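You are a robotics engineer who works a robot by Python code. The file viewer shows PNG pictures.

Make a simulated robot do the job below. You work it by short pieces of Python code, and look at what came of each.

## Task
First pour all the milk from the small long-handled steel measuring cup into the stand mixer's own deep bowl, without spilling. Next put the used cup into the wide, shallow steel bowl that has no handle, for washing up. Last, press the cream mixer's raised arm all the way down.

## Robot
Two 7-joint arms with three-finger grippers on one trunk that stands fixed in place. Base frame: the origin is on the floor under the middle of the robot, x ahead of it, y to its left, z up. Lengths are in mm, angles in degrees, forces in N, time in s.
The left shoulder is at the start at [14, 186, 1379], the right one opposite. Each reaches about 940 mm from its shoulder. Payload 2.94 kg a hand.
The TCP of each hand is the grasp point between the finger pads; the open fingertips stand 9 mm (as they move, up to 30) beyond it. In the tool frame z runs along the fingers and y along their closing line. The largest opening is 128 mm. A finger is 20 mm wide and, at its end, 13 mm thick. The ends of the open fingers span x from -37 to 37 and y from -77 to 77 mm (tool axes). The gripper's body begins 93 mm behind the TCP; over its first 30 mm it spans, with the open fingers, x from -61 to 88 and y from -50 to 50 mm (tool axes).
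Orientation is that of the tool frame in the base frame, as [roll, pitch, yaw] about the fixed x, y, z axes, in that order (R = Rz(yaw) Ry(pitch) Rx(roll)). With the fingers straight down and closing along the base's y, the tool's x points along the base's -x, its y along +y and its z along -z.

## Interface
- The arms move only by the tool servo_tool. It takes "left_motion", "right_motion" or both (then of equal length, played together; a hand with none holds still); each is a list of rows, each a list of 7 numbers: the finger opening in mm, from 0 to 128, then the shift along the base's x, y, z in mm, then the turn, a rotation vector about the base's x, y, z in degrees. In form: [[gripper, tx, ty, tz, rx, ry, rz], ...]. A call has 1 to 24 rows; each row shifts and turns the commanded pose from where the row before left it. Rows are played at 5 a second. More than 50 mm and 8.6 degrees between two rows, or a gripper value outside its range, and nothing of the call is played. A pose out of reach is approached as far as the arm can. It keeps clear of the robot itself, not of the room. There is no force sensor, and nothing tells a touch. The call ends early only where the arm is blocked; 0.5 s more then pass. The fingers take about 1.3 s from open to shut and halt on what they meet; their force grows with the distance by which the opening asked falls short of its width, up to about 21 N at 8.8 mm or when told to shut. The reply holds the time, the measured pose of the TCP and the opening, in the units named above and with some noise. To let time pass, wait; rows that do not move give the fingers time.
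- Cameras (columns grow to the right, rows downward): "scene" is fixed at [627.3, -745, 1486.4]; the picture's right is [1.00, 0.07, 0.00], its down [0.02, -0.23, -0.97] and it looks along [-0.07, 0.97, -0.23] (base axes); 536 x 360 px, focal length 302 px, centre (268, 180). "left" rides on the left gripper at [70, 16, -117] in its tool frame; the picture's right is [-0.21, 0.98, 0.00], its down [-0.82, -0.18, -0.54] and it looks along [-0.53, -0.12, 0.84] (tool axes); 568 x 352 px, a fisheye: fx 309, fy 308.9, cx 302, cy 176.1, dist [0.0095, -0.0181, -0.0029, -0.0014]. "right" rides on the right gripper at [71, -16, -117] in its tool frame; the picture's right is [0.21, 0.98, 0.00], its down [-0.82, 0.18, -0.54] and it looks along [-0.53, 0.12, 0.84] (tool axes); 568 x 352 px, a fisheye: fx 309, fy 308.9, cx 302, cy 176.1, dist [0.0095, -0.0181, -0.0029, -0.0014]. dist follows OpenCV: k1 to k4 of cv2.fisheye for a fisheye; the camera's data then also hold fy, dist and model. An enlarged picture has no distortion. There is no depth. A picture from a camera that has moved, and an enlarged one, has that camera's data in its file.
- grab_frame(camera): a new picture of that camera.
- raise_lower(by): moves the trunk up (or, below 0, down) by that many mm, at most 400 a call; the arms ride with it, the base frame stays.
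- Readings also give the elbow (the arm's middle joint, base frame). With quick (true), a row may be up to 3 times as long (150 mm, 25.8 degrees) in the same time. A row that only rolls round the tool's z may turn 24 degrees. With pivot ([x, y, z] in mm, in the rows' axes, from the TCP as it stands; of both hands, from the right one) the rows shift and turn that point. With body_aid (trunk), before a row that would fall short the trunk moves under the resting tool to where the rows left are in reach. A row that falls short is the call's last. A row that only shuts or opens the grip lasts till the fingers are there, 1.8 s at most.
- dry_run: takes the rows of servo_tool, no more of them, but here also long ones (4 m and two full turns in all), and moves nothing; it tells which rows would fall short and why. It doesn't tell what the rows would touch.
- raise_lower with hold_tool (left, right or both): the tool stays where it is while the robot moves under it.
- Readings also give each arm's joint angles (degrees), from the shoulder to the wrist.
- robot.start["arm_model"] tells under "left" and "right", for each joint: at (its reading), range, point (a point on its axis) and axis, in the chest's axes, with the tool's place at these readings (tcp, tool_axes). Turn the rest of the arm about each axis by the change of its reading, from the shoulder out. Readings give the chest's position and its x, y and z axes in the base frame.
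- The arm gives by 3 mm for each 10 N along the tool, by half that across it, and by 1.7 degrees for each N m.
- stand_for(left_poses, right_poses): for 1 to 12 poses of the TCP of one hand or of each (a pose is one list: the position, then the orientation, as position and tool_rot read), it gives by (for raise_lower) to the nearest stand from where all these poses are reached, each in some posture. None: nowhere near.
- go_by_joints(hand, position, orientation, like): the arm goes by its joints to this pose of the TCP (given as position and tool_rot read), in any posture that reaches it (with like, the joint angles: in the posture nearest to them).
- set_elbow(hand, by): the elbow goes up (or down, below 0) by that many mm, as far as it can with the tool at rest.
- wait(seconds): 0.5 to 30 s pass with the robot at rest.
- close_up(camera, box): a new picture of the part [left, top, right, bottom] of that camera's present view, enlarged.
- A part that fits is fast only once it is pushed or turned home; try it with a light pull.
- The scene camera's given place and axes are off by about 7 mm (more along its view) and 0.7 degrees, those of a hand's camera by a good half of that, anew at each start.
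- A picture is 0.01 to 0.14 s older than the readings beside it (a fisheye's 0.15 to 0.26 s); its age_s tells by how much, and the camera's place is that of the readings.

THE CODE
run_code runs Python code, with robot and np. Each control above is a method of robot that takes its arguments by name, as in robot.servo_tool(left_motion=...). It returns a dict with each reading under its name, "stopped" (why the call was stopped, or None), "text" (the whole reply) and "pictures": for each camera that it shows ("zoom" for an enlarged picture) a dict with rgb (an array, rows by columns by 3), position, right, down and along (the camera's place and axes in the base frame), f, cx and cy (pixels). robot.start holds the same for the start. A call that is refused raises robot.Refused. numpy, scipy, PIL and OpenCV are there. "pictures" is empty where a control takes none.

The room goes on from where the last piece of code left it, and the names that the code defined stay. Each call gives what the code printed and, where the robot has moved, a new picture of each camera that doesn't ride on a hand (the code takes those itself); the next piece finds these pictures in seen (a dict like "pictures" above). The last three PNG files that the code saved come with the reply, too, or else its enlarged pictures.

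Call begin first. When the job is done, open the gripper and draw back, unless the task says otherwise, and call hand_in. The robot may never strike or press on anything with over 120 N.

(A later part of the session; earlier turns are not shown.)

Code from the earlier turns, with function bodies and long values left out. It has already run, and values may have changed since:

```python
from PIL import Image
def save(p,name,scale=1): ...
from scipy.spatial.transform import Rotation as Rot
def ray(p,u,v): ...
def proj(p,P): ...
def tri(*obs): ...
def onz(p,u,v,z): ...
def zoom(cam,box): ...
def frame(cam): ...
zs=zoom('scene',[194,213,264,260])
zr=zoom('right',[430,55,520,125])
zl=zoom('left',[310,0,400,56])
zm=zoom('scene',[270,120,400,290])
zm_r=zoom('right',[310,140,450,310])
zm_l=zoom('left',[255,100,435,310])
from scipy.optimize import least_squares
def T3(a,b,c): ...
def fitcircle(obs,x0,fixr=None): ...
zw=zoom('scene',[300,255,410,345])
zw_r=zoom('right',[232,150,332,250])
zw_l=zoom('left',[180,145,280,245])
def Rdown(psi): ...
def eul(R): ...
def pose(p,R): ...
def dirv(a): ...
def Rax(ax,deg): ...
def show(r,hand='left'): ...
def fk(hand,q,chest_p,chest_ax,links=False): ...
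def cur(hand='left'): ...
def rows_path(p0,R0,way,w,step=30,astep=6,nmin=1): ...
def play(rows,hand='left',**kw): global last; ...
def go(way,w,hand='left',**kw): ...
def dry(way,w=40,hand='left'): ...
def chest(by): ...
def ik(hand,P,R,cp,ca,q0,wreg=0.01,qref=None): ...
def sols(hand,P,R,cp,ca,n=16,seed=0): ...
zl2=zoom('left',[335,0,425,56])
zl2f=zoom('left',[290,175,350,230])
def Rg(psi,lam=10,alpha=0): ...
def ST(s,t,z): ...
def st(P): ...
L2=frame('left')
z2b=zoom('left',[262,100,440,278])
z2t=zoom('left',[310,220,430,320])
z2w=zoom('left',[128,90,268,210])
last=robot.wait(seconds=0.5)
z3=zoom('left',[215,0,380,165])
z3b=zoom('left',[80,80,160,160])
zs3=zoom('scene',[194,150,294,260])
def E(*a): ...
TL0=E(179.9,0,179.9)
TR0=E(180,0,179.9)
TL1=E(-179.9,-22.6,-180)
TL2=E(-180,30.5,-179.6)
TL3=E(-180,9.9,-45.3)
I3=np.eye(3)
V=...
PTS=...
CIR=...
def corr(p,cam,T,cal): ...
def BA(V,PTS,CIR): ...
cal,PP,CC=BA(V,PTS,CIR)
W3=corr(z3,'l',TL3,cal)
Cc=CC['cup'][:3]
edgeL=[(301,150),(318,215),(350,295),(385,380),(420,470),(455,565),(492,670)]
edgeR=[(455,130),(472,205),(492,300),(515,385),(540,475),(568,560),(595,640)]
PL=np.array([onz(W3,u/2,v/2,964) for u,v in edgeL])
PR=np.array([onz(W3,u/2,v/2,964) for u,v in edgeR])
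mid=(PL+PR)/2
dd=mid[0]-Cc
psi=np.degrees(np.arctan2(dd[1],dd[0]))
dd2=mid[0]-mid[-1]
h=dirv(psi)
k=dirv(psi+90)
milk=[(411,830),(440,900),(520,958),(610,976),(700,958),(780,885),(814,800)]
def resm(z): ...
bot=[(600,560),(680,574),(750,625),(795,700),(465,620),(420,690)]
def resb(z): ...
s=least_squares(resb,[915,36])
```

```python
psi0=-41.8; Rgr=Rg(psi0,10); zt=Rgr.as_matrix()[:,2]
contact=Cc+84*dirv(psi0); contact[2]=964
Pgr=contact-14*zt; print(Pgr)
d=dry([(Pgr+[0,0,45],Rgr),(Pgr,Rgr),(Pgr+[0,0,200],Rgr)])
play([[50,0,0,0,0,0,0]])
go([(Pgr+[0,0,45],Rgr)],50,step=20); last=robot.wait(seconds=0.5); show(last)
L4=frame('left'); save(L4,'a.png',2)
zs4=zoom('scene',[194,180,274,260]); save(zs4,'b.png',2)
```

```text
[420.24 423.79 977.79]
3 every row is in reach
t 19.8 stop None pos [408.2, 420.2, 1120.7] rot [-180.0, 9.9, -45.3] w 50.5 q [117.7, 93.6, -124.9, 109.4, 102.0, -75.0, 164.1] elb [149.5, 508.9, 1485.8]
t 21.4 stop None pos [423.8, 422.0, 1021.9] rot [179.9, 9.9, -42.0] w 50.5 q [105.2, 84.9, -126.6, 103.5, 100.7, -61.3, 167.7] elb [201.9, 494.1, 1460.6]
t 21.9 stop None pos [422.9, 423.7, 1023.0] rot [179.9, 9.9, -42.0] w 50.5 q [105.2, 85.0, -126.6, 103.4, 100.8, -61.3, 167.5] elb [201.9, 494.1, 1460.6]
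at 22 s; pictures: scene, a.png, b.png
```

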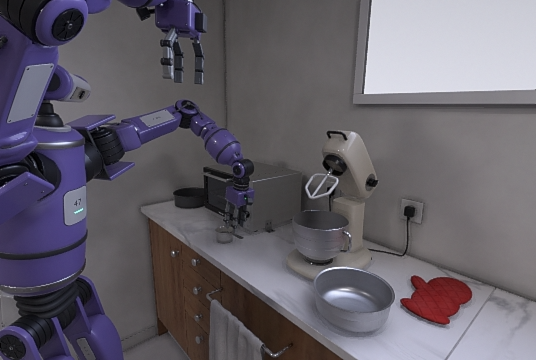

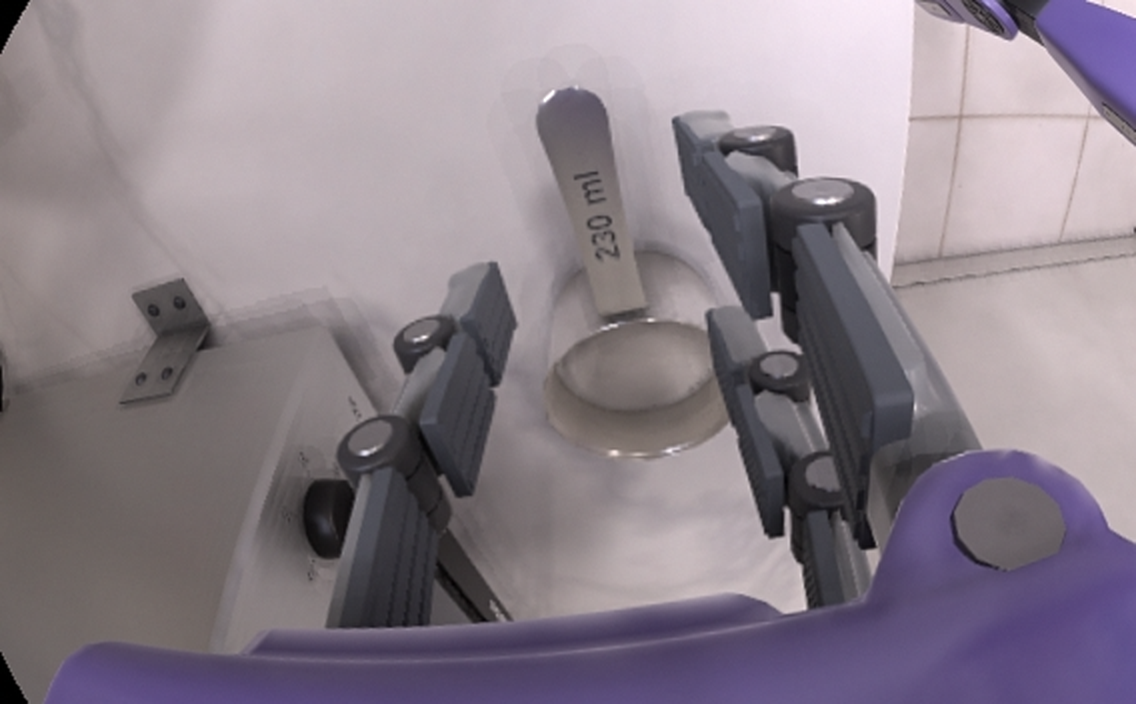

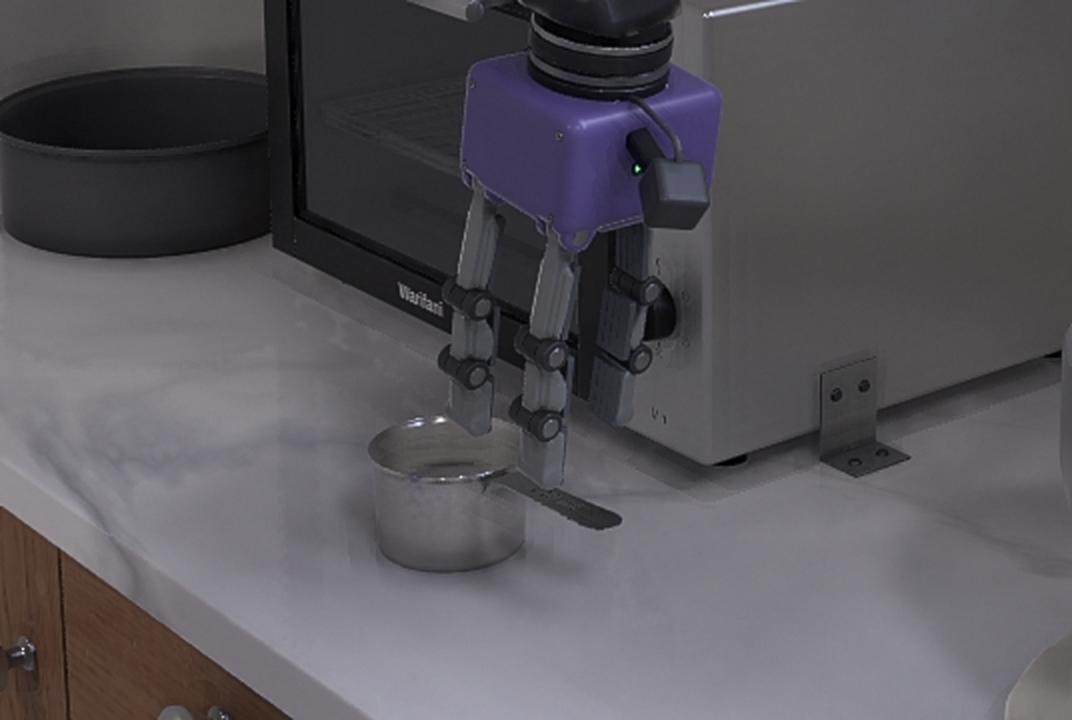

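```python
from PIL import ImageDraw
def toolR(hand='left'): return cur(hand)[1].as_matrix()
def overlay(p,polys,name,s=2):
    im=Image.fromarray(p['rgb']).resize((p['rgb'].shape[1]*s,p['rgb'].shape[0]*s),Image.LANCZOS);d=ImageDraw.Draw(im)
    for P,c in polys:
        uv=proj(p,P)*s; d.line([tuple(a) for a in uv],fill=c,width=1)
    im.save(name)
def circ(c,r,R=np.eye(3)): 
    a=np.linspace(0,2*np.pi,49); return np.array(c)+ (R@np.array([r*np.cos(a),r*np.sin(a),0*a])).T
def pads(w,zt=29):
    p,R=cur();R=R.as_matrix();out=[]
    for x,y in((0,-w/2),(27,w/2),(-27,w/2)):
        out.append((np.array([p+R@np.array([x+a,y,b]) for a,b in((-10,zt-32),(10,zt-32),(10,zt),(-10,zt),(-10,zt-32))]),'lime'))
    return out
hp=np.vstack([PL[::-1],[PP['tip']],PR])
z4=zoom('left',[200,30,420,280])
overlay(corr(z4,'l',toolR(),cal),pads(50.5)+[(circ(Cc,39.8),'red'),(hp,'red')],'a.png')
overlay(corr(zs4,'s',I3,cal),pads(50.5)+[(circ(Cc,39.8),'red'),(hp,'red')],'b.png')
```

```text
at 22 s; pictures: a.png, b.png
```

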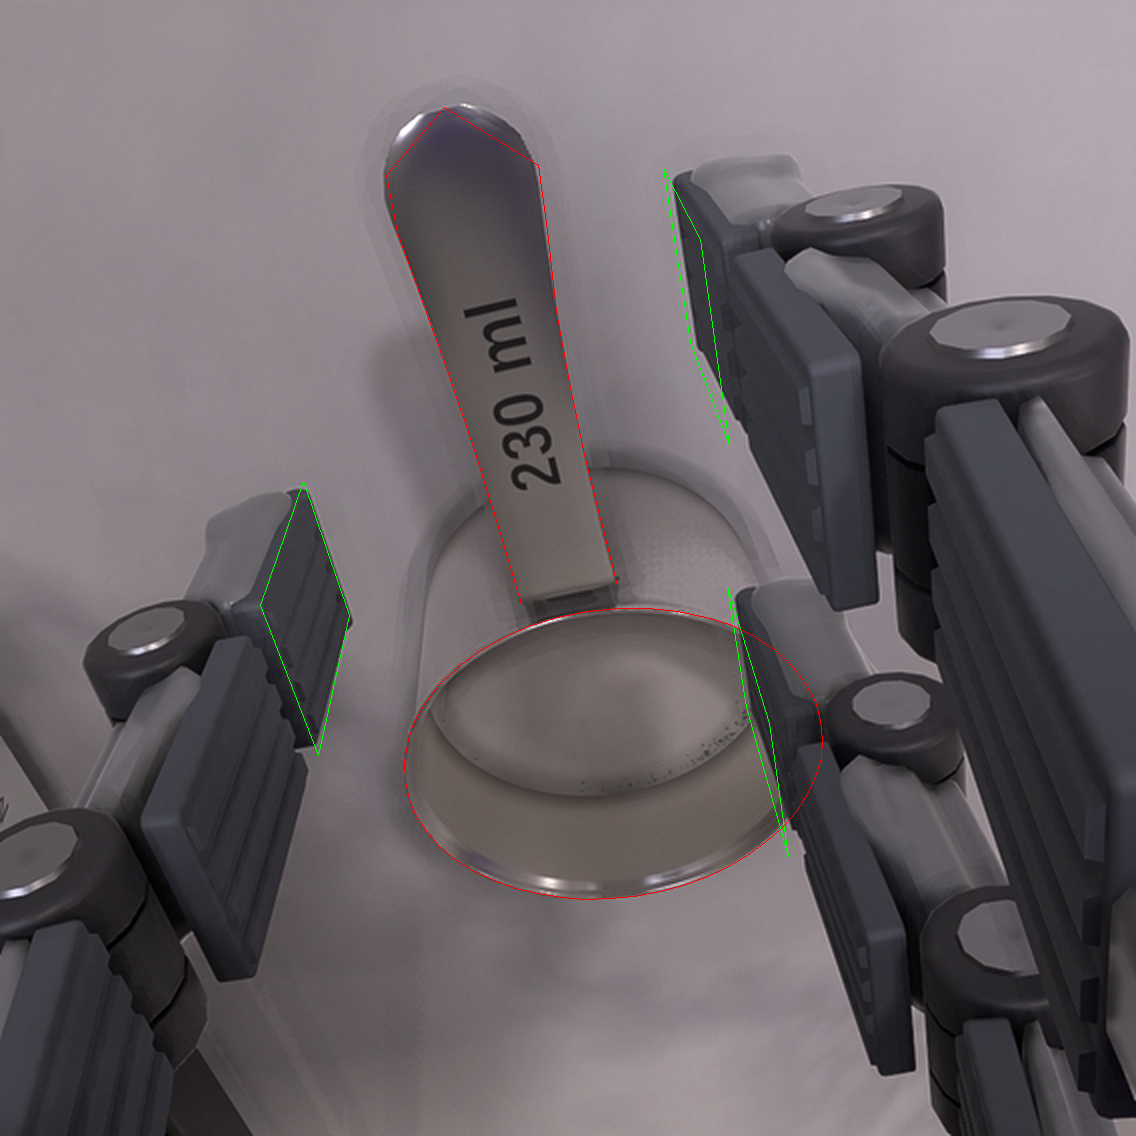

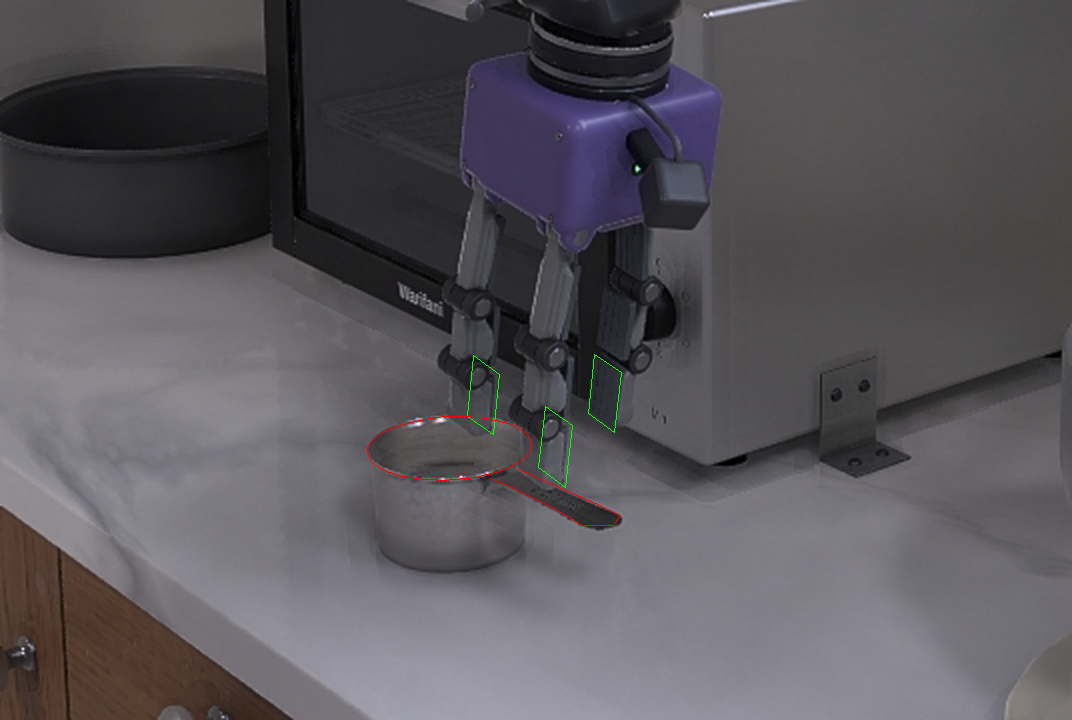

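```python
go([(Pgr,Rgr)],50,step=10); last=robot.wait(seconds=0.7); show(last)
p,R=cur(); print('err tool',R.as_matrix().T@(p-Pgr))
z5=zoom('left',[200,50,420,290])
overlay(corr(z5,'l',toolR(),cal),pads(50.5)+[(circ(Cc,39.8),'red'),(hp,'red')],'a.png')
```

```text
t 23.3 stop None pos [418.5, 422.9, 978.4] rot [-179.8, 10.1, -41.5] w 50.5 q [98.0, 82.0, -124.6, 101.8, 97.9, -57.2, 170.2] elb [220.4, 491.3, 1438.1]
t 24.0 stop None pos [418.6, 422.9, 978.3] rot [-179.8, 10.1, -41.5] w 50.5 q [98.0, 82.0, -124.6, 101.7, 97.9, -57.2, 170.1] elb [220.4, 491.3, 1438.1]
err tool [-0.72  1.75 -0.4 ]
at 24 s; pictures: scene, a.png
```

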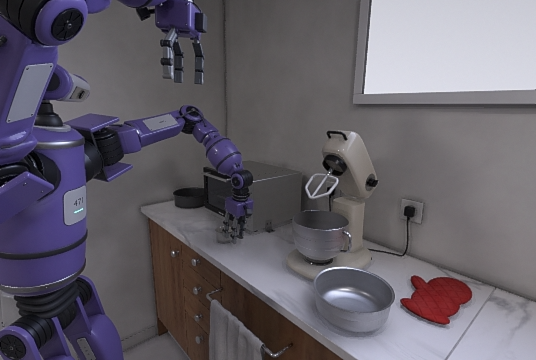

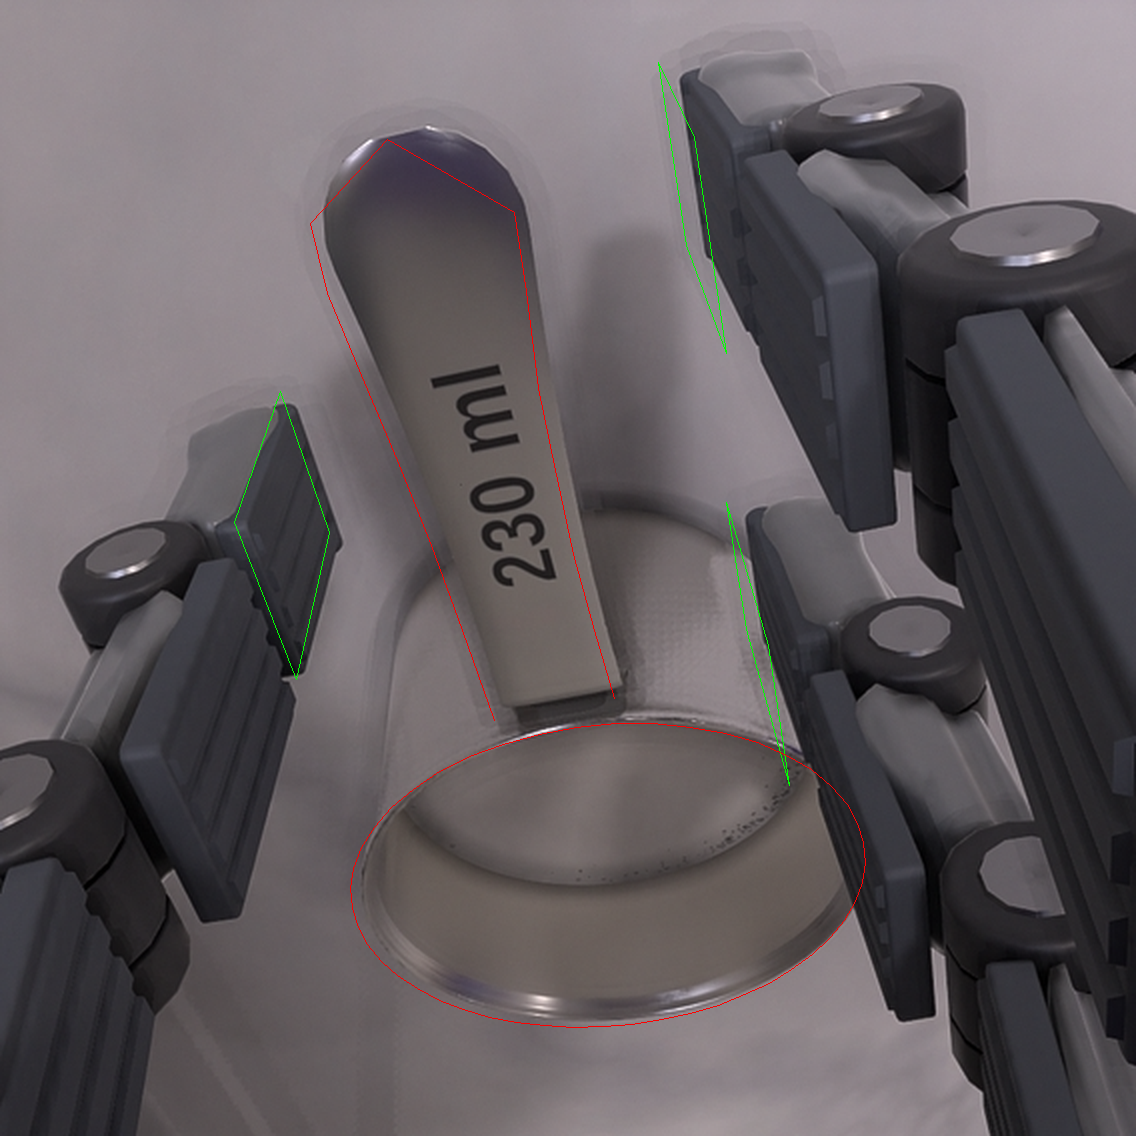

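```python
Rm=toolR(); dv=Rm@np.array([0.7,-1.3,0])
play([[50,*dv,0,0,0],[42,0,0,0,0,0,0],[34,0,0,0,0,0,0],[27,0,0,0,0,0,0],[22,0,0,0,0,0,0],[17,0,0,0,0,0,0],[12,0,0,0,0,0,0],[6,0,0,0,0,0,0],[0,0,0,0,0,0,0]])
last=robot.wait(seconds=0.7); show(last)
z6=zoom('left',[200,50,420,290])
overlay(corr(z6,'l',toolR(),cal),[(circ(Cc,39.8),'red'),(hp,'red')],'a.png')
zs6=zoom('scene',[200,200,270,255]); overlay(corr(zs6,'s',I3,cal),[(circ(Cc,39.8),'red')],'b.png')
```

```text
t 26.0 stop None pos [420.6, 423.7, 977.7] rot [-179.8, 10.1, -41.4] w 18.9 q [97.9, 81.8, -124.4, 101.2, 98.2, -57.2, 169.8] elb [221.1, 492.4, 1438.1]
t 26.7 stop None pos [420.6, 423.7, 977.7] rot [-179.8, 10.1, -41.4] w 18.9 q [97.9, 81.8, -124.4, 101.2, 98.2, -57.2, 169.8] elb [221.1, 492.4, 1438.1]
at 27 s; pictures: scene, a.png, b.png
```

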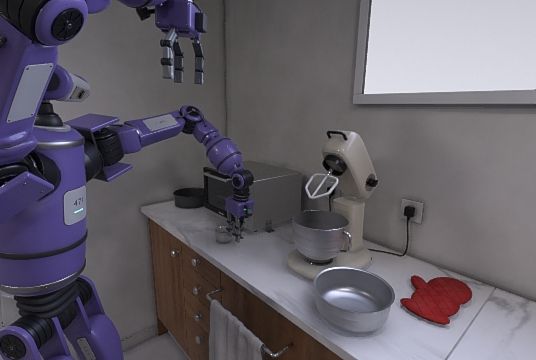

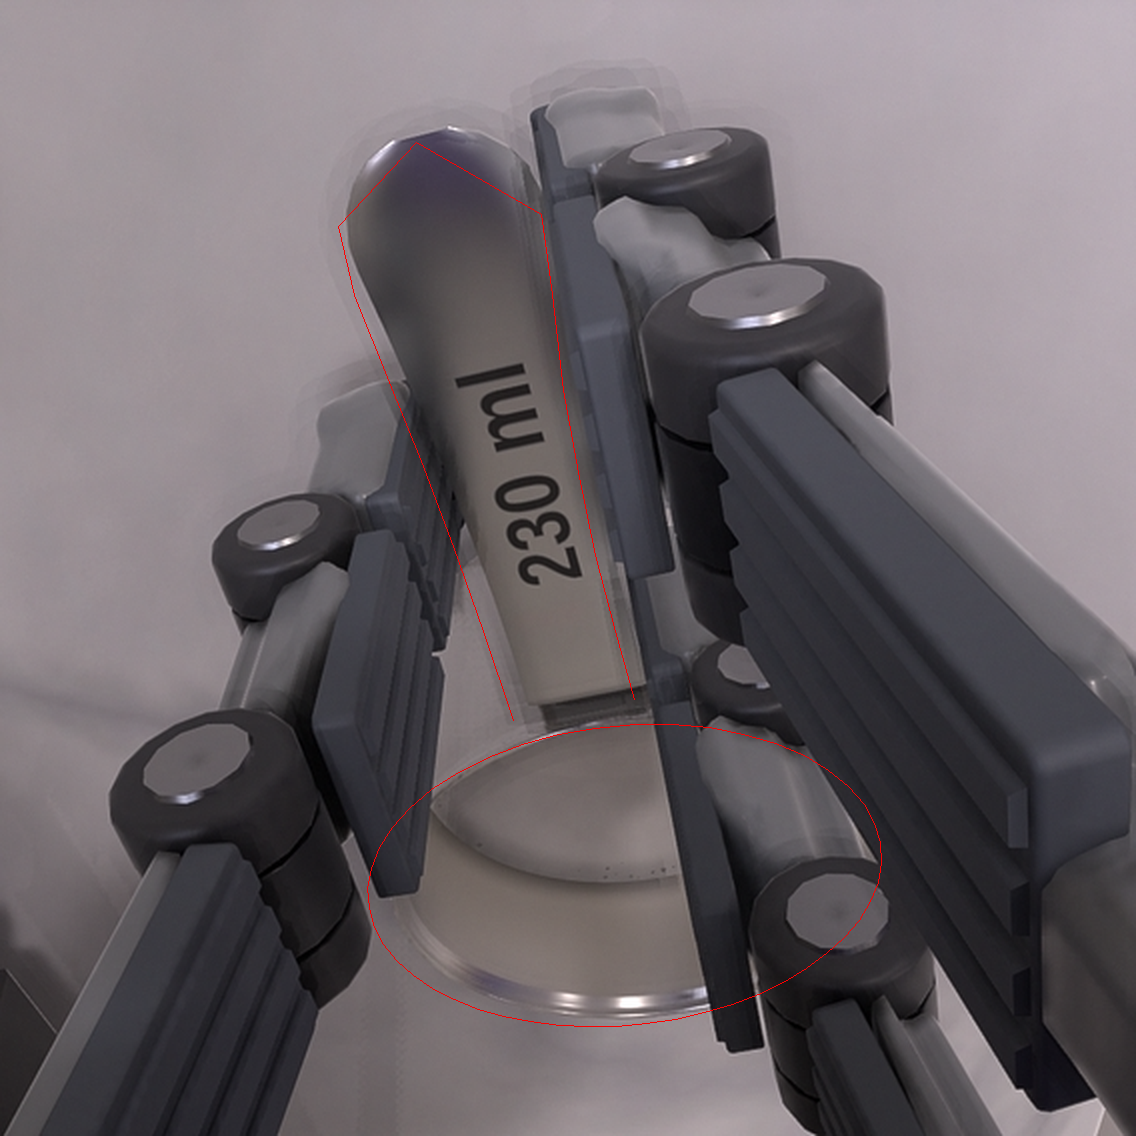

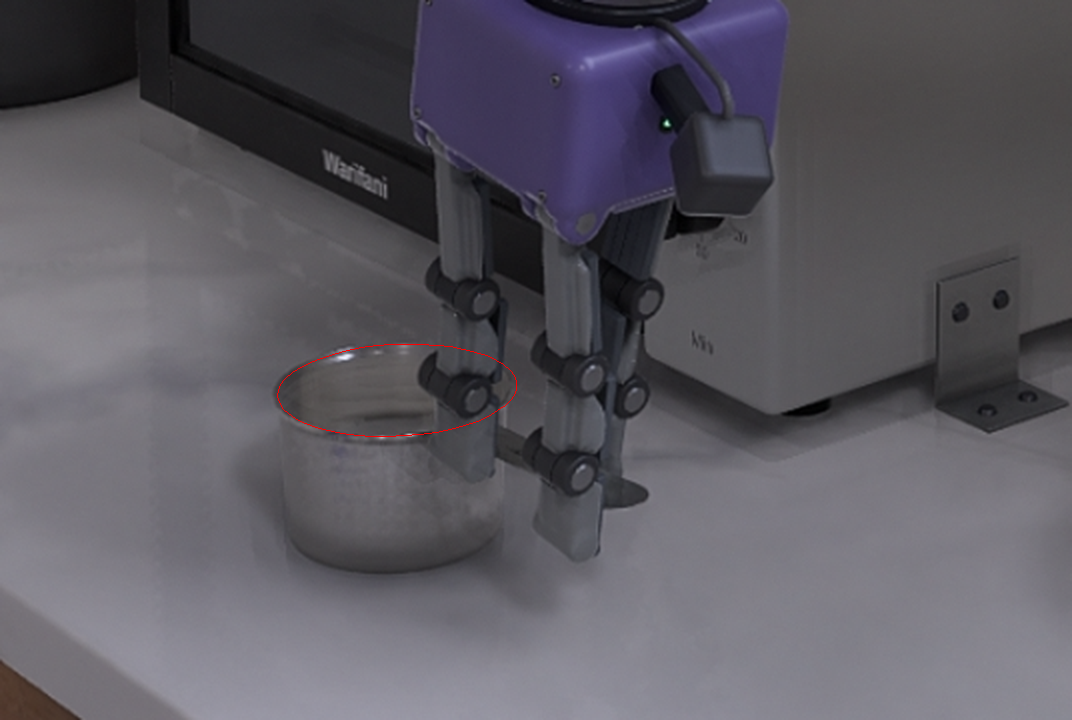

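```python
pg,Rg0=cur(); Rg0m=Rg0.as_matrix()
cup_t=Rg0m.T@(Cc-pg); cupR_t=Rg0m.T@Rot.from_euler('z',psi0,degrees=True).as_matrix(); print(cup_t)
def cup_polys(p=None,R=None):
    if p is None: p,R=cur()
    Rm=R.as_matrix();c=p+Rm@cup_t;Rc=Rm@cupR_t
    return [(circ(c,39.8,Rc),'red'),(circ(c-Rc[:,2]*49,36,Rc),'yellow')]
play([[0,0,0,dz,0,0,0] for dz in (2,3,4,4,2)])
z7a=zoom('left',[200,50,420,290])
last=robot.wait(seconds=4); show(last)
z7=zoom('left',[200,50,420,290])
save(z7a,'c.png',1.2)
overlay(corr(z7,'l',toolR(),cal),cup_polys(),'a.png')
zs7=zoom('scene',[200,200,270,255]); overlay(corr(zs7,'s',I3,cal),cup_polys(),'b.png')
```

```text
[-83.04  -0.33  28.53]
t 28.0 stop None pos [419.5, 424.8, 993.9] rot [-179.9, 10.1, -41.5] w 18.9 q [99.4, 83.5, -123.9, 102.5, 98.4, -59.1, 169.4] elb [214.1, 496.6, 1442.0]
t 32.0 stop None pos [419.6, 424.9, 993.5] rot [-180.0, 10.1, -41.5] w 18.9 q [99.3, 83.5, -123.9, 102.4, 98.4, -59.0, 169.4] elb [214.1, 496.6, 1442.0]
at 32 s; pictures: scene, c.png, a.png, b.png
```

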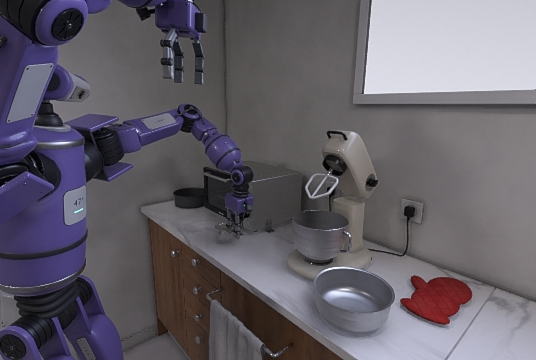

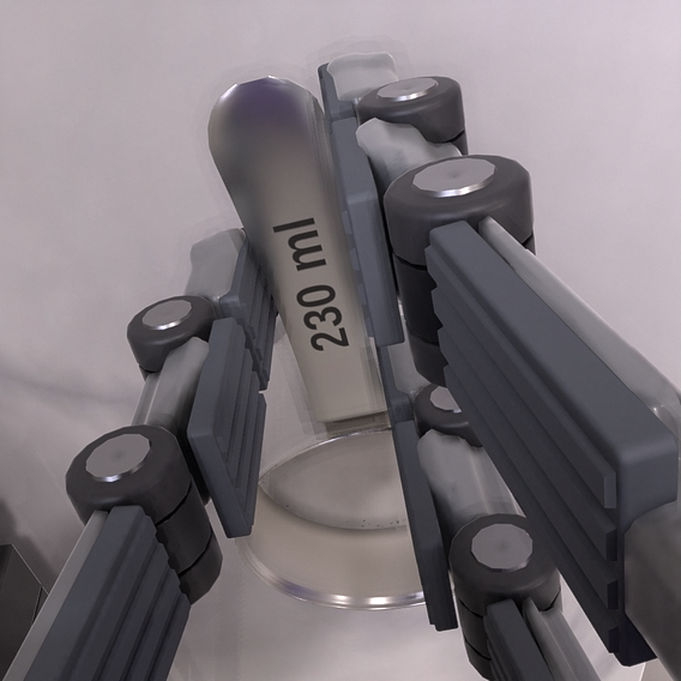

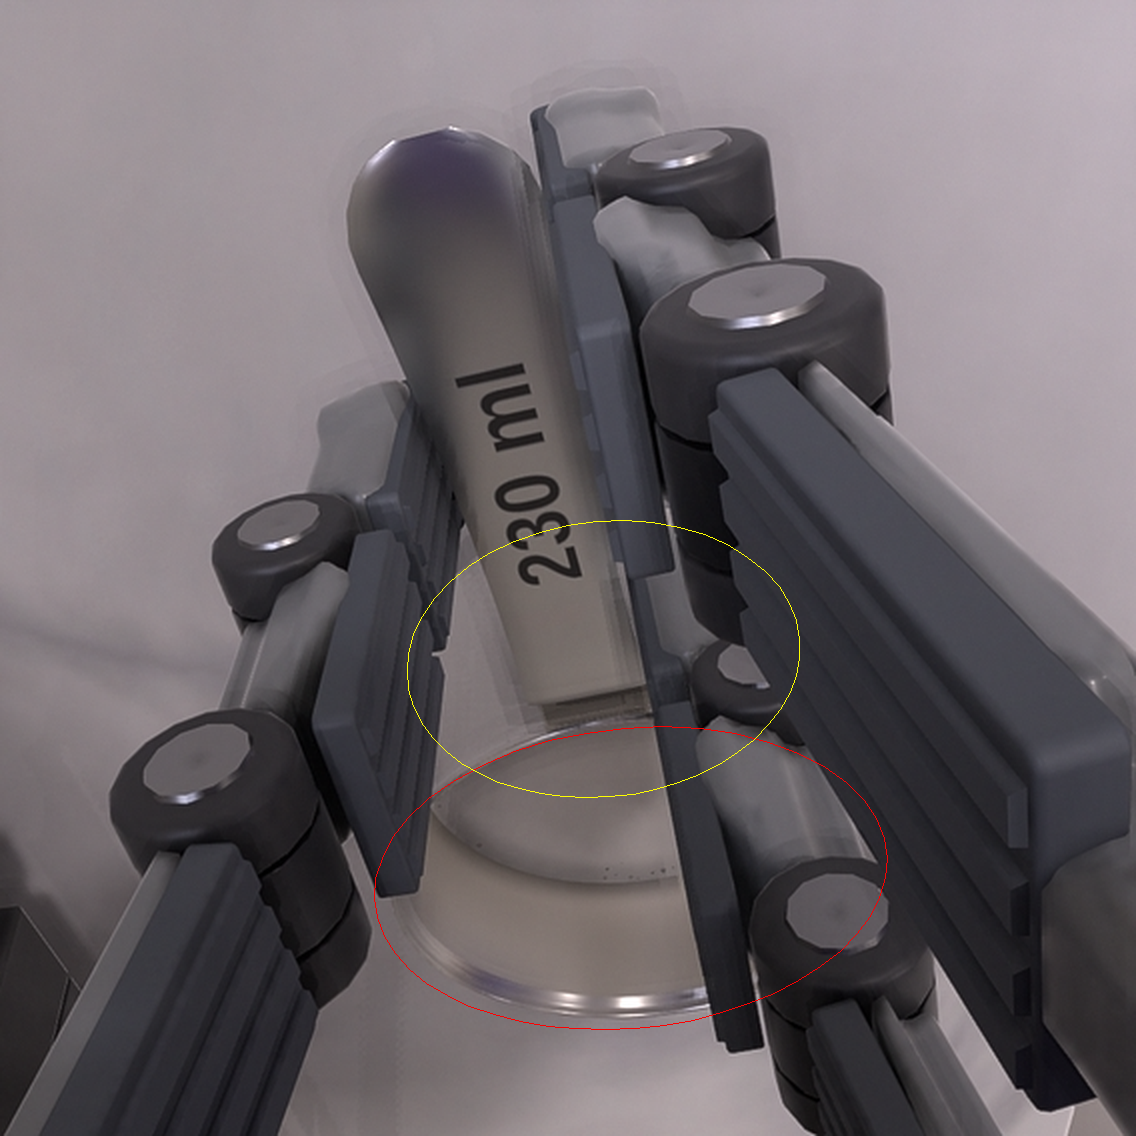

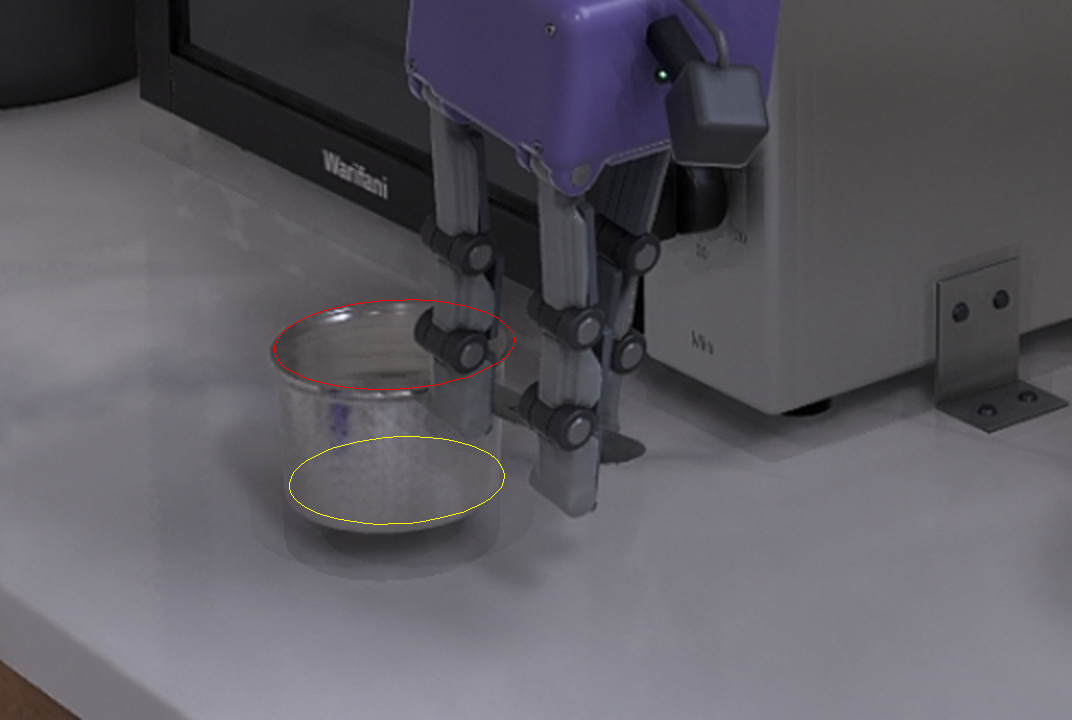

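```python
cup_t=np.array([-82.7,1.8,29.3])
def cupR(psi,al): return (Rax(dirv(psi),al)*Rot.from_euler('z',psi,degrees=True))
def tool_for(piv,psi,al,pitch=0):
    Rc=(Rax(dirv(psi+90),pitch)*cupR(psi,al)).as_matrix();Rm=Rc@cupR_t.T
    return np.array(piv)-Rm@cup_t,Rot.from_matrix(Rm)
# point model in tool frame
def box(x0,x1,y0,y1,z0,z1,d=6):
    g=np.array(np.meshgrid(*[np.linspace(a,b,max(2,int((b-a)/d)+1)) for a,b in((x0,x1),(y0,y1),(z0,z1))])).reshape(3,-1).T
    m=np.isclose(g,[x0,y0,z0]).any(1)|np.isclose(g,[x1,y1,z1]).any(1);return g[m]
a=np.linspace(0,2*np.pi,48,endpoint=False)
cupc=np.vstack([np.c_[r*np.cos(a),r*np.sin(a),0*a+z] for r,z in [(40,1),(38,-8),(37.7,-16),(37.4,-24),(37,-32),(37,-40),(36.5,-48),(35,-52),(20,-52)]]+[box(40,124,-10,10,-2,0)])
cupT=cupc@cupR_t.T+cup_t
fingT=np.vstack([box(x-10,x+10,*y,0,30) for x,y in((27,(9,24)),(-27,(9,24)),(0,(-24,-9)))]+[box(x-12,x+12,*y,-93,2) for x,y in((27,(9,40)),(-27,(9,40)),(0,(-40,-9)))])
bodyT=np.vstack([box(-61,45,-52,52,-165,-93,12),box(45,92,-5,40,-140,-98,12)])
MB=CC['mix']
bl=[PP['btip'],PP['bll'],PP['brl'],PP['bjun'],PP['bll']+ST(0,48,41),PP['brl']+ST(0,48,41)]
segs=[(0,1),(0,2),(0,3),(1,4),(2,5)]
def dseg(P,A,B):
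    t=np.clip((P-A)@(B-A)/((B-A)@(B-A)),0,1);return np.linalg.norm(P-A-t[:,None]*(B-A),axis=1)
def clear(p,R):
    out={}
    for n,T in(('cup',cupT),('fing',fingT),('body',bodyT)):
        P=T@R.as_matrix().T+p;r=np.linalg.norm(P[:,:2]-MB[:2],axis=1);dz=np.maximum(P[:,2]-MB[2],0)
        out[n]=(round((np.hypot(r-MB[3],dz)-1.5).min(),1),round(min(dseg(P,bl[i],bl[j]).min() for i,j in segs)-5.5,1))
    return out
plan=[(0,318,683,1171),(0,318,683,1160),(15,318,683,1157),(30,320,683,1152),(45,318,683,1146),(60,316,683,1141),(75,314,682,1138),(90,312,681,1136),(105,310,680,1136),(118,308,679,1138)]
for al,s_,t_,z_ in plan:
    p,R=tool_for(ST(s_,t_,z_),225,al);lip=ST(s_-40*np.cos(np.radians(al)),t_,z_-40*np.sin(np.radians(al)))
    print(al,clear(p,R),'lip r',round(np.linalg.norm(lip[:2]-MB[:2])),'lip above rim',round(lip[2]-MB[2]))
way=[tool_for(Cc+[0,0,207],psi0,0),tool_for(ST(120,590,1171),270,0),tool_for(ST(318,570,1171),225,0)]+[tool_for(ST(s_,t_,z_),225,al) for al,s_,t_,z_ in plan]
d=dry(way,0)
```

```text
0 {'cup': (np.float64(22.1), np.float64(25.5)), 'fing': (np.float64(56.0), np.float64(37.2)), 'body': (np.float64(178.8), np.float64(88.0))} lip r 68 lip above rim 68
0 {'cup': (np.float64(16.4), np.float64(35.5)), 'fing': (np.float64(45.2), np.float64(38.8)), 'body': (np.float64(168.0), np.float64(79.6))} lip r 68 lip above rim 57
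15 {'cup': (np.float64(16.7), np.float64(28.3)), 'fing': (np.float64(37.4), np.float64(43.1)), 'body': (np.float64(154.3), np.float64(74.5))} lip r 67 lip above rim 44
30 {'cup': (np.float64(15.3), np.float64(23.2)), 'fing': (np.float64(28.2), np.float64(48.2)), 'body': (np.float64(130.6), np.float64(69.1))} lip r 62 lip above rim 29
45 {'cup': (np.float64(13.9), np.float64(17.9)), 'fing': (np.float64(19.3), np.float64(56.8)), 'body': (np.float64(105.2), np.float64(68.3))} lip r 59 lip above rim 15
60 {'cup': (np.float64(13.7), np.float64(13.4)), 'fing': (np.float64(12.9), np.float64(59.8)), 'body': (np.float64(82.9), np.float64(72.5))} lip r 56 lip above rim 4
75 {'cup': (np.float64(14.6), np.float64(12.8)), 'fing': (np.float64(4.7), np.float64(63.6)), 'body': (np.float64(68.0), np.float64(84.0))} lip r 52 lip above rim -3
90 {'cup': (np.float64(17.9), np.float64(14.8)), 'fing': (np.float64(1.7), np.float64(65.6)), 'body': (np.float64(60.6), np.float64(102.3))} lip r 50 lip above rim -7
105 {'cup': (np.float64(18.4), np.float64(8.5)), 'fing': (np.float64(0.1), np.float64(66.5)), 'body': (np.float64(49.1), np.float64(122.7))} lip r 49 lip above rim -5
118 {'cup': (np.float64(20.0), np.float64(-3.0)), 'fing': (np.float64(-0.7), np.float64(64.9)), 'body': (np.float64(35.8), np.float64(139.4))} lip r 49 lip above rim 0
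13 every row is in reach
at 32 s; pictures: scene
```

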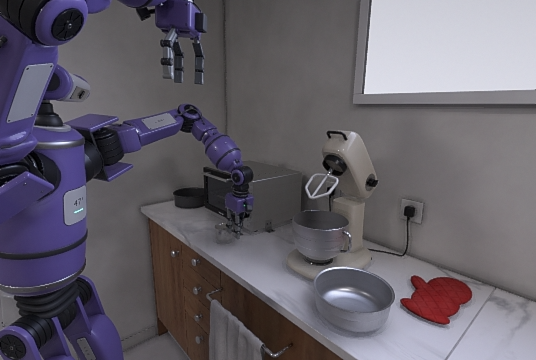

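```python
from scipy.optimize import minimize
def clr(p,R):
    P=np.vstack([cupT,fingT,bodyT])@R.as_matrix().T+p;r=np.linalg.norm(P[:,:2]-MB[:2],axis=1);dz=np.maximum(P[:,2]-MB[2],0)
    return (np.hypot(r-MB[3],dz)-1.5).min(),min(dseg(P,bl[i],bl[j]).min() for i,j in segs)-5.5
def lipof(p,R):
    Rm=R.as_matrix();c=p+Rm@cup_t;n=(Rm@cupR_t)[:,2];d=np.array([0,0,-1.])+n*n[2]
    d=d/(np.linalg.norm(d)+1e-9);return c+39*d,np.degrees(np.arccos(n[2]))
for pitch in(-10,-20,-30):
  for al in(30,45,60,75,90,105,115):
    def cost(x):
        p,R=tool_for(ST(*x),225,al,pitch);a,b=clr(p,R);lip,_=lipof(p,R)
        return -min(a,b)+max(0,np.linalg.norm(lip[:2]-MB[:2])-58)+0.02*np.linalg.norm(x-[315,682,1135])
    s=minimize(cost,[312,682,1135],method='Nelder-Mead',options=dict(xatol=.5,fatol=.1,initial_simplex=np.array([312,682,1135])+np.vstack([np.zeros(3),8*np.eye(3)])))
    p,R=tool_for(ST(*s.x),225,al,pitch);lip,tl=lipof(p,R)
    print(pitch,al,s.x.round(),np.round(clr(p,R),1),'lip',st(lip).round(),round(np.linalg.norm(lip[:2]-MB[:2])),'tilt',round(tl))
```

```text
-10 30 [ 319.  705. 1142.] [28.8 28.8] lip [ 287.  714. 1122.] 43 tilt 31
-10 45 [ 299.  711. 1141.] [24.9 24.9] lip [ 272.  716. 1113.] 57 tilt 46
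-10 60 [ 292.  719. 1144.] [25.2 25.2] lip [ 273.  721. 1110.] 56 tilt 61
-10 75 [ 297.  688. 1140.] [17.4 17.4] lip [ 287.  688. 1102.] 58 tilt 75
-10 90 [ 310.  675. 1137.] [14. 14.] lip [ 310.  675. 1098.] 56 tilt 90
-10 105 [ 324.  671. 1135.] [12.2 12.3] lip [ 334.  672. 1098.] 57 tilt 105
-10 115 [ 327.  671. 1133.] [11.3 11.3] lip [ 344.  672. 1098.] 58 tilt 115
-20 30 [ 313.  704. 1142.] [23.9 23.9] lip [ 286.  720. 1119.] 44 tilt 36
-20 45 [ 298.  703. 1138.] [24.9 24.9] lip [ 273.  711. 1109.] 58 tilt 48
-20 60 [ 293.  707. 1136.] [26.5 26.5] lip [ 275.  711. 1101.] 56 tilt 62
-20 75 [ 281.  716. 1142.] [25.  25.1] lip [ 271.  717. 1105.] 58 tilt 76
-20 90 [ 309.  681. 1135.] [16.9 16.9] lip [ 309.  681. 1096.] 51 tilt 90
-20 105 [ 328.  676. 1134.] [14.5 14.6] lip [ 338.  677. 1096.] 52 tilt 104
-20 115 [ 328.  675. 1131.] [13.6 13.6] lip [ 343.  678. 1096.] 53 tilt 113
-30 30 [ 294.  706. 1147.] [19.6 19.3] lip [ 272.  725. 1121.] 57 tilt 41
-30 45 [ 294.  702. 1141.] [21.2 21.1] lip [ 273.  713. 1110.] 58 tilt 52
-30 60 [ 295.  700. 1136.] [23.3 23.3] lip [ 279.  704. 1101.] 55 tilt 64
-30 75 [ 296.  698. 1135.] [24.1 24.1] lip [ 287.  700. 1097.] 50 tilt 77
-30 90 [ 312.  688. 1132.] [20.5 20.3] lip [ 312.  688. 1093.] 44 tilt 90
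-30 105 [ 323.  682. 1130.] [18. 18.] lip [ 332.  683. 1092.] 46 tilt 103
-30 115 [ 318.  688. 1131.] [14.4 14.6] lip [ 332.  692. 1095.] 37 tilt 111
at 32 s; pictures: none, as the robot has not moved
```

```python
for psi_,pitch in((225,-20),(225,-27),(215,-20)):
  x0=np.array([298,708,1140.])
  for al in(30,45,60,75,90,105,115):
    def cost(x):
        p,R=tool_for(ST(*x),psi_,al,pitch);a,b=clr(p,R);lip,_=lipof(p,R)
        return -min(a,b)+max(0,np.linalg.norm(lip[:2]-MB[:2])-58)+0.05*np.linalg.norm(x-x0)
    s=minimize(cost,x0,method='Nelder-Mead',options=dict(xatol=.5,fatol=.1,initial_simplex=x0+np.vstack([np.zeros(3),8*np.eye(3)])))
    x0=s.x
    p,R=tool_for(ST(*s.x),psi_,al,pitch);lip,tl=lipof(p,R)
    print(psi_,pitch,al,s.x.round(),np.round(clr(p,R),1),'lip',st(lip).round(),round(np.linalg.norm(lip[:2]-MB[:2])),'tilt',round(tl))
```

```text
225 -20 30 [ 303.  704. 1142.] [23.3 23.2] lip [ 276.  720. 1119.] 53 tilt 36
225 -20 45 [ 298.  703. 1138.] [24.9 24.8] lip [ 273.  711. 1109.] 58 tilt 48
225 -20 60 [ 293.  707. 1136.] [26.5 26.5] lip [ 275.  711. 1101.] 56 tilt 62
225 -20 75 [ 282.  711. 1141.] [24.4 24.4] lip [ 273.  712. 1103.] 58 tilt 76
225 -20 90 [ 271.  724. 1148.] [24.3 24.3] lip [ 271.  724. 1109.] 58 tilt 90
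225 -20 105 [ 262.  734. 1151.] [22.6 22.7] lip [ 271.  735. 1113.] 58 tilt 104
225 -20 115 [ 257.  742. 1155.] [21.8 21.6] lip [ 273.  744. 1120.] 58 tilt 113
225 -27 30 [ 298.  704. 1145.] [20.1 19.9] lip [ 274.  723. 1120.] 54 tilt 39
225 -27 45 [ 295.  702. 1140.] [22.2 22. ] lip [ 273.  713. 1110.] 58 tilt 51
225 -27 60 [ 295.  702. 1136.] [24.2 24.2] lip [ 278.  706. 1101.] 55 tilt 64
225 -27 75 [ 292.  703. 1135.] [25.3 25.3] lip [ 283.  704. 1097.] 52 tilt 77
225 -27 90 [ 272.  715. 1141.] [25.4 25.4] lip [ 272.  715. 1102.] 58 tilt 90
225 -27 105 [ 262.  726. 1144.] [24.1 24. ] lip [ 270.  727. 1106.] 58 tilt 103
225 -27 115 [ 257.  734. 1147.] [23.8 23.7] lip [ 271.  737. 1111.] 58 tilt 112
215 -20 30 [ 299.  709. 1143.] [24.3 24.4] lip [ 274.  730. 1121.] 54 tilt 36
215 -20 45 [ 294.  710. 1139.] [26.6 26.6] lip [ 271.  722. 1109.] 57 tilt 48
215 -20 60 [ 291.  713. 1137.] [27.5 27.5] lip [ 274.  719. 1102.] 55 tilt 62
215 -20 75 [ 280.  724. 1144.] [26.6 26.6] lip [ 271.  726. 1106.] 58 tilt 76
215 -20 90 [ 271.  732. 1148.] [24.5 24.6] lip [ 271.  732. 1109.] 57 tilt 90
215 -20 105 [ 262.  742. 1151.] [23.2 23.2] lip [ 272.  741. 1113.] 58 tilt 104
215 -20 115 [ 260.  752. 1157.] [23.8 23.8] lip [ 276.  752. 1121.] 58 tilt 113
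at 32 s; pictures: none, as the robot has not moved
```

```python
from scipy.interpolate import PchipInterpolator
# alpha, pitch, s,t,z
KEY=np.array([(0,0,306,700,1152),(10,-10,305,702,1148),(20,-18,304,704,1145),(30,-20,302,704,1142),(45,-20,298,704,1138),(60,-20,293,707,1137),(75,-20,284,712,1141),(90,-20,273,722,1147),(105,-20,264,732,1150),(118,-20,259,740,1155)],float)
KI=PchipInterpolator(KEY[:,0],KEY[:,1:])
def pourpose(al):
    v=KI(al);return tool_for(ST(*v[1:]),225,al,v[0])
for al in range(0,119,9):
    p,R=pourpose(al);lip,tl=lipof(p,R);print(al,np.round(clr(p,R),1),'lip',st(lip).round(),round(np.linalg.norm(lip[:2]-MB[:2])),'tilt',round(tl))
for t_ in range(570,701,20): print(t_,np.round(clr(*tool_for(ST(306,t_,1174),225,0)),1))
way=[tool_for(Cc+[0,0,210],psi0,0),tool_for(ST(120,585,1174),270,0),tool_for(ST(306,570,1174),225,0),tool_for(ST(306,700,1174),225,0)]+[pourpose(a_) for a_ in KEY[:,0]]
d=dry(way,0)
def ease(n):
    u=np.arange(1,n+1)/n;return 0.5-0.5*np.cos(np.pi*u)
def follow(poses,w,hand='left'):
    # first entry is the nominal start; the offset to the measured pose is blended out
    p,R=cur(hand);dp=p-poses[0][0];dr=(R*poses[0][1].inv()).as_rotvec();n=len(poses)-1;rows=[]
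    for i,(p1,R1) in enumerate(poses[1:],1):
        f=1-i/n;p1=p1+f*dp;R1=Rot.from_rotvec(f*dr)*R1
        rows.append([w]+list(map(float,p1-p))+list(map(float,(R1*R.inv()).as_rotvec(degrees=True))));p,R=p1,R1
    return play(rows,hand)
def cupmove(a,b,n):
    a=np.array(a,float);b=np.array(b,float)  # s,t,z,psi,alpha,pitch
    return follow([tool_for(ST(*v[:3]),*v[3:]) for v in [a]+[a+(b-a)*u for u in ease(n)]],0)
A0=[*st(Cc+[0,0,16]),psi0+360,0,0];A1=[-60,585,1174,305,0,0];A2=[306,570,1174,225,0,0]
if 'every row' in d['text']:
    cupmove(A0,A1,18); cupmove(A1,A2,24); last=robot.wait(seconds=1); show(last)
    L8=frame('left'); overlay(corr(L8,'l',toolR(),cal),cup_polys()+[(circ(MB[:3],MB[3]),'lime')],'a.png')
    zs8=zoom('scene',[260,130,380,260]); overlay(corr(zs8,'s',I3,cal),cup_polys()+[(circ(MB[:3],MB[3]),'lime')],'b.png')
```

```text
code26:8: RuntimeWarning: invalid value encountered in arccos
  d=d/(np.linalg.norm(d)+1e-9);return c+39*d,np.degrees(np.arccos(n[2]))
Traceback (most recent call last):
  File "code28", line 9, in <module>
    p,R=pourpose(al);lip,tl=lipof(p,R);print(al,np.round(clr(p,R),1),'lip',st(lip).round(),round(np.linalg.norm(lip[:2]-MB[:2])),'tilt',round(tl))
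                                                                                                                                        ~~~~~^^^^
ValueError: cannot convert float NaN to integer
at 32 s; pictures: none, as the robot has not moved
```

```python
def lipof(p,R):
    Rm=R.as_matrix();c=p+Rm@cup_t;n=(Rm@cupR_t)[:,2];d=np.array([0,0,-1.])+n*n[2]
    d=d/(np.linalg.norm(d)+1e-6);return c+39*d,np.degrees(np.arccos(np.clip(n[2],-1,1)))
for al in range(0,119,9):
    p,R=pourpose(al);lip,tl=lipof(p,R);print(al,np.round(clr(p,R),1),'lip',st(lip).round(),round(np.linalg.norm(lip[:2]-MB[:2])),'tilt',round(tl))
for t_ in range(570,701,20): print(t_,np.round(clr(*tool_for(ST(306,t_,1174),225,0)),1))
way=[tool_for(Cc+[0,0,210],psi0,0),tool_for(ST(120,585,1174),270,0),tool_for(ST(306,570,1174),225,0),tool_for(ST(306,700,1174),225,0)]+[pourpose(a_) for a_ in KEY[:,0]]
d=dry(way,0)
def ease(n):
    u=np.arange(1,n+1)/n;return 0.5-0.5*np.cos(np.pi*u)
def follow(poses,w,hand='left'):
    # first entry is the nominal start; the offset to the measured pose is blended out
    p,R=cur(hand);dp=p-poses[0][0];dr=(R*poses[0][1].inv()).as_rotvec();n=len(poses)-1;rows=[]
    assert np.linalg.norm(dp)<15 and np.linalg.norm(dr)<0.1,(dp,dr)
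    for i,(p1,R1) in enumerate(poses[1:],1):
        f=1-i/n;p1=p1+f*dp;R1=Rot.from_rotvec(f*dr)*R1
        rows.append([w]+list(map(float,p1-p))+list(map(float,(R1*R.inv()).as_rotvec(degrees=True))));p,R=p1,R1
    return play(rows,hand)
def cupmove(a,b,n):
    a=np.array(a,float);b=np.array(b,float)  # s,t,z,psi,alpha,pitch
    return follow([tool_for(ST(*v[:3]),*v[3:]) for v in [a]+[a+(b-a)*u for u in ease(n)]],0)
A0=[*st(Cc+[0,0,16]),psi0+360,0,0];A1=[-60,585,1174,305,0,0];A2=[306,570,1174,225,0,0]
if 'every row' in d['text']:
    cupmove(A0,A1,18); cupmove(A1,A2,24); last=robot.wait(seconds=1); show(last)
    L8=frame('left'); overlay(corr(L8,'l',toolR(),cal),cup_polys()+[(circ(MB[:3],MB[3]),'lime')],'a.png')
    zs8=zoom('scene',[260,130,380,260]); overlay(corr(zs8,'s',I3,cal),cup_polys()+[(circ(MB[:3],MB[3]),'lime')],'b.png')
```

```text
0 [24.5 31.7] lip [ 306.  700. 1152.] 36 tilt 0
9 [23.2 27.6] lip [ 278.  729. 1140.] 50 tilt 13
18 [22.6 23.7] lip [ 278.  728. 1129.] 50 tilt 25
27 [23.1 23.5] lip [ 275.  722. 1122.] 53 tilt 33
36 [24.5 22.1] lip [ 274.  717. 1115.] 56 tilt 41
45 [26.3 23.6] lip [ 273.  712. 1109.] 57 tilt 48
54 [26.8 25.1] lip [ 274.  711. 1105.] 57 tilt 56
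63 [26.2 25.5] lip [ 275.  711. 1102.] 56 tilt 65
72 [24.2 24.5] lip [ 275.  712. 1103.] 56 tilt 73
81 [23.4 24.3] lip [ 274.  716. 1105.] 56 tilt 82
90 [23.6 23.8] lip [ 273.  722. 1108.] 56 tilt 90
99 [22.5 22.7] lip [ 273.  728. 1110.] 55 tilt 98
108 [21. 22.] lip [ 274.  735. 1114.] 55 tilt 107
117 [19.6 20.2] lip [ 276.  742. 1119.] 54 tilt 115
570 [31.2 63.2]
590 [18.9 44.7]
610 [17.9 27.8]
630 [17.8 15.3]
650 [17.8 14.2]
670 [17.9 17.6]
690 [25.7 16.1]
14 every row is in reach
t 36.1 stop None pos [423.0, 386.0, 1188.9] rot [-179.6, 9.8, -54.5] w 18.9 q [118.7, 92.3, -115.0, 109.9, 104.4, -84.2, 159.1] elb [155.5, 504.7, 1499.7]
t 41.0 stop None pos [560.3, 125.0, 1187.3] rot [-179.7, 10.1, -134.7] w 18.9 q [114.5, 56.0, -102.3, 96.0, 103.0, -75.4, 103.9] elb [322.7, 349.6, 1508.2]
t 42.0 stop None pos [560.4, 124.9, 1187.2] rot [-179.8, 10.3, -134.9] w 18.9 q [114.5, 55.8, -102.3, 96.1, 102.8, -75.5, 104.1] elb [322.7, 349.6, 1508.2]
at 42 s; pictures: scene, a.png, b.png
```

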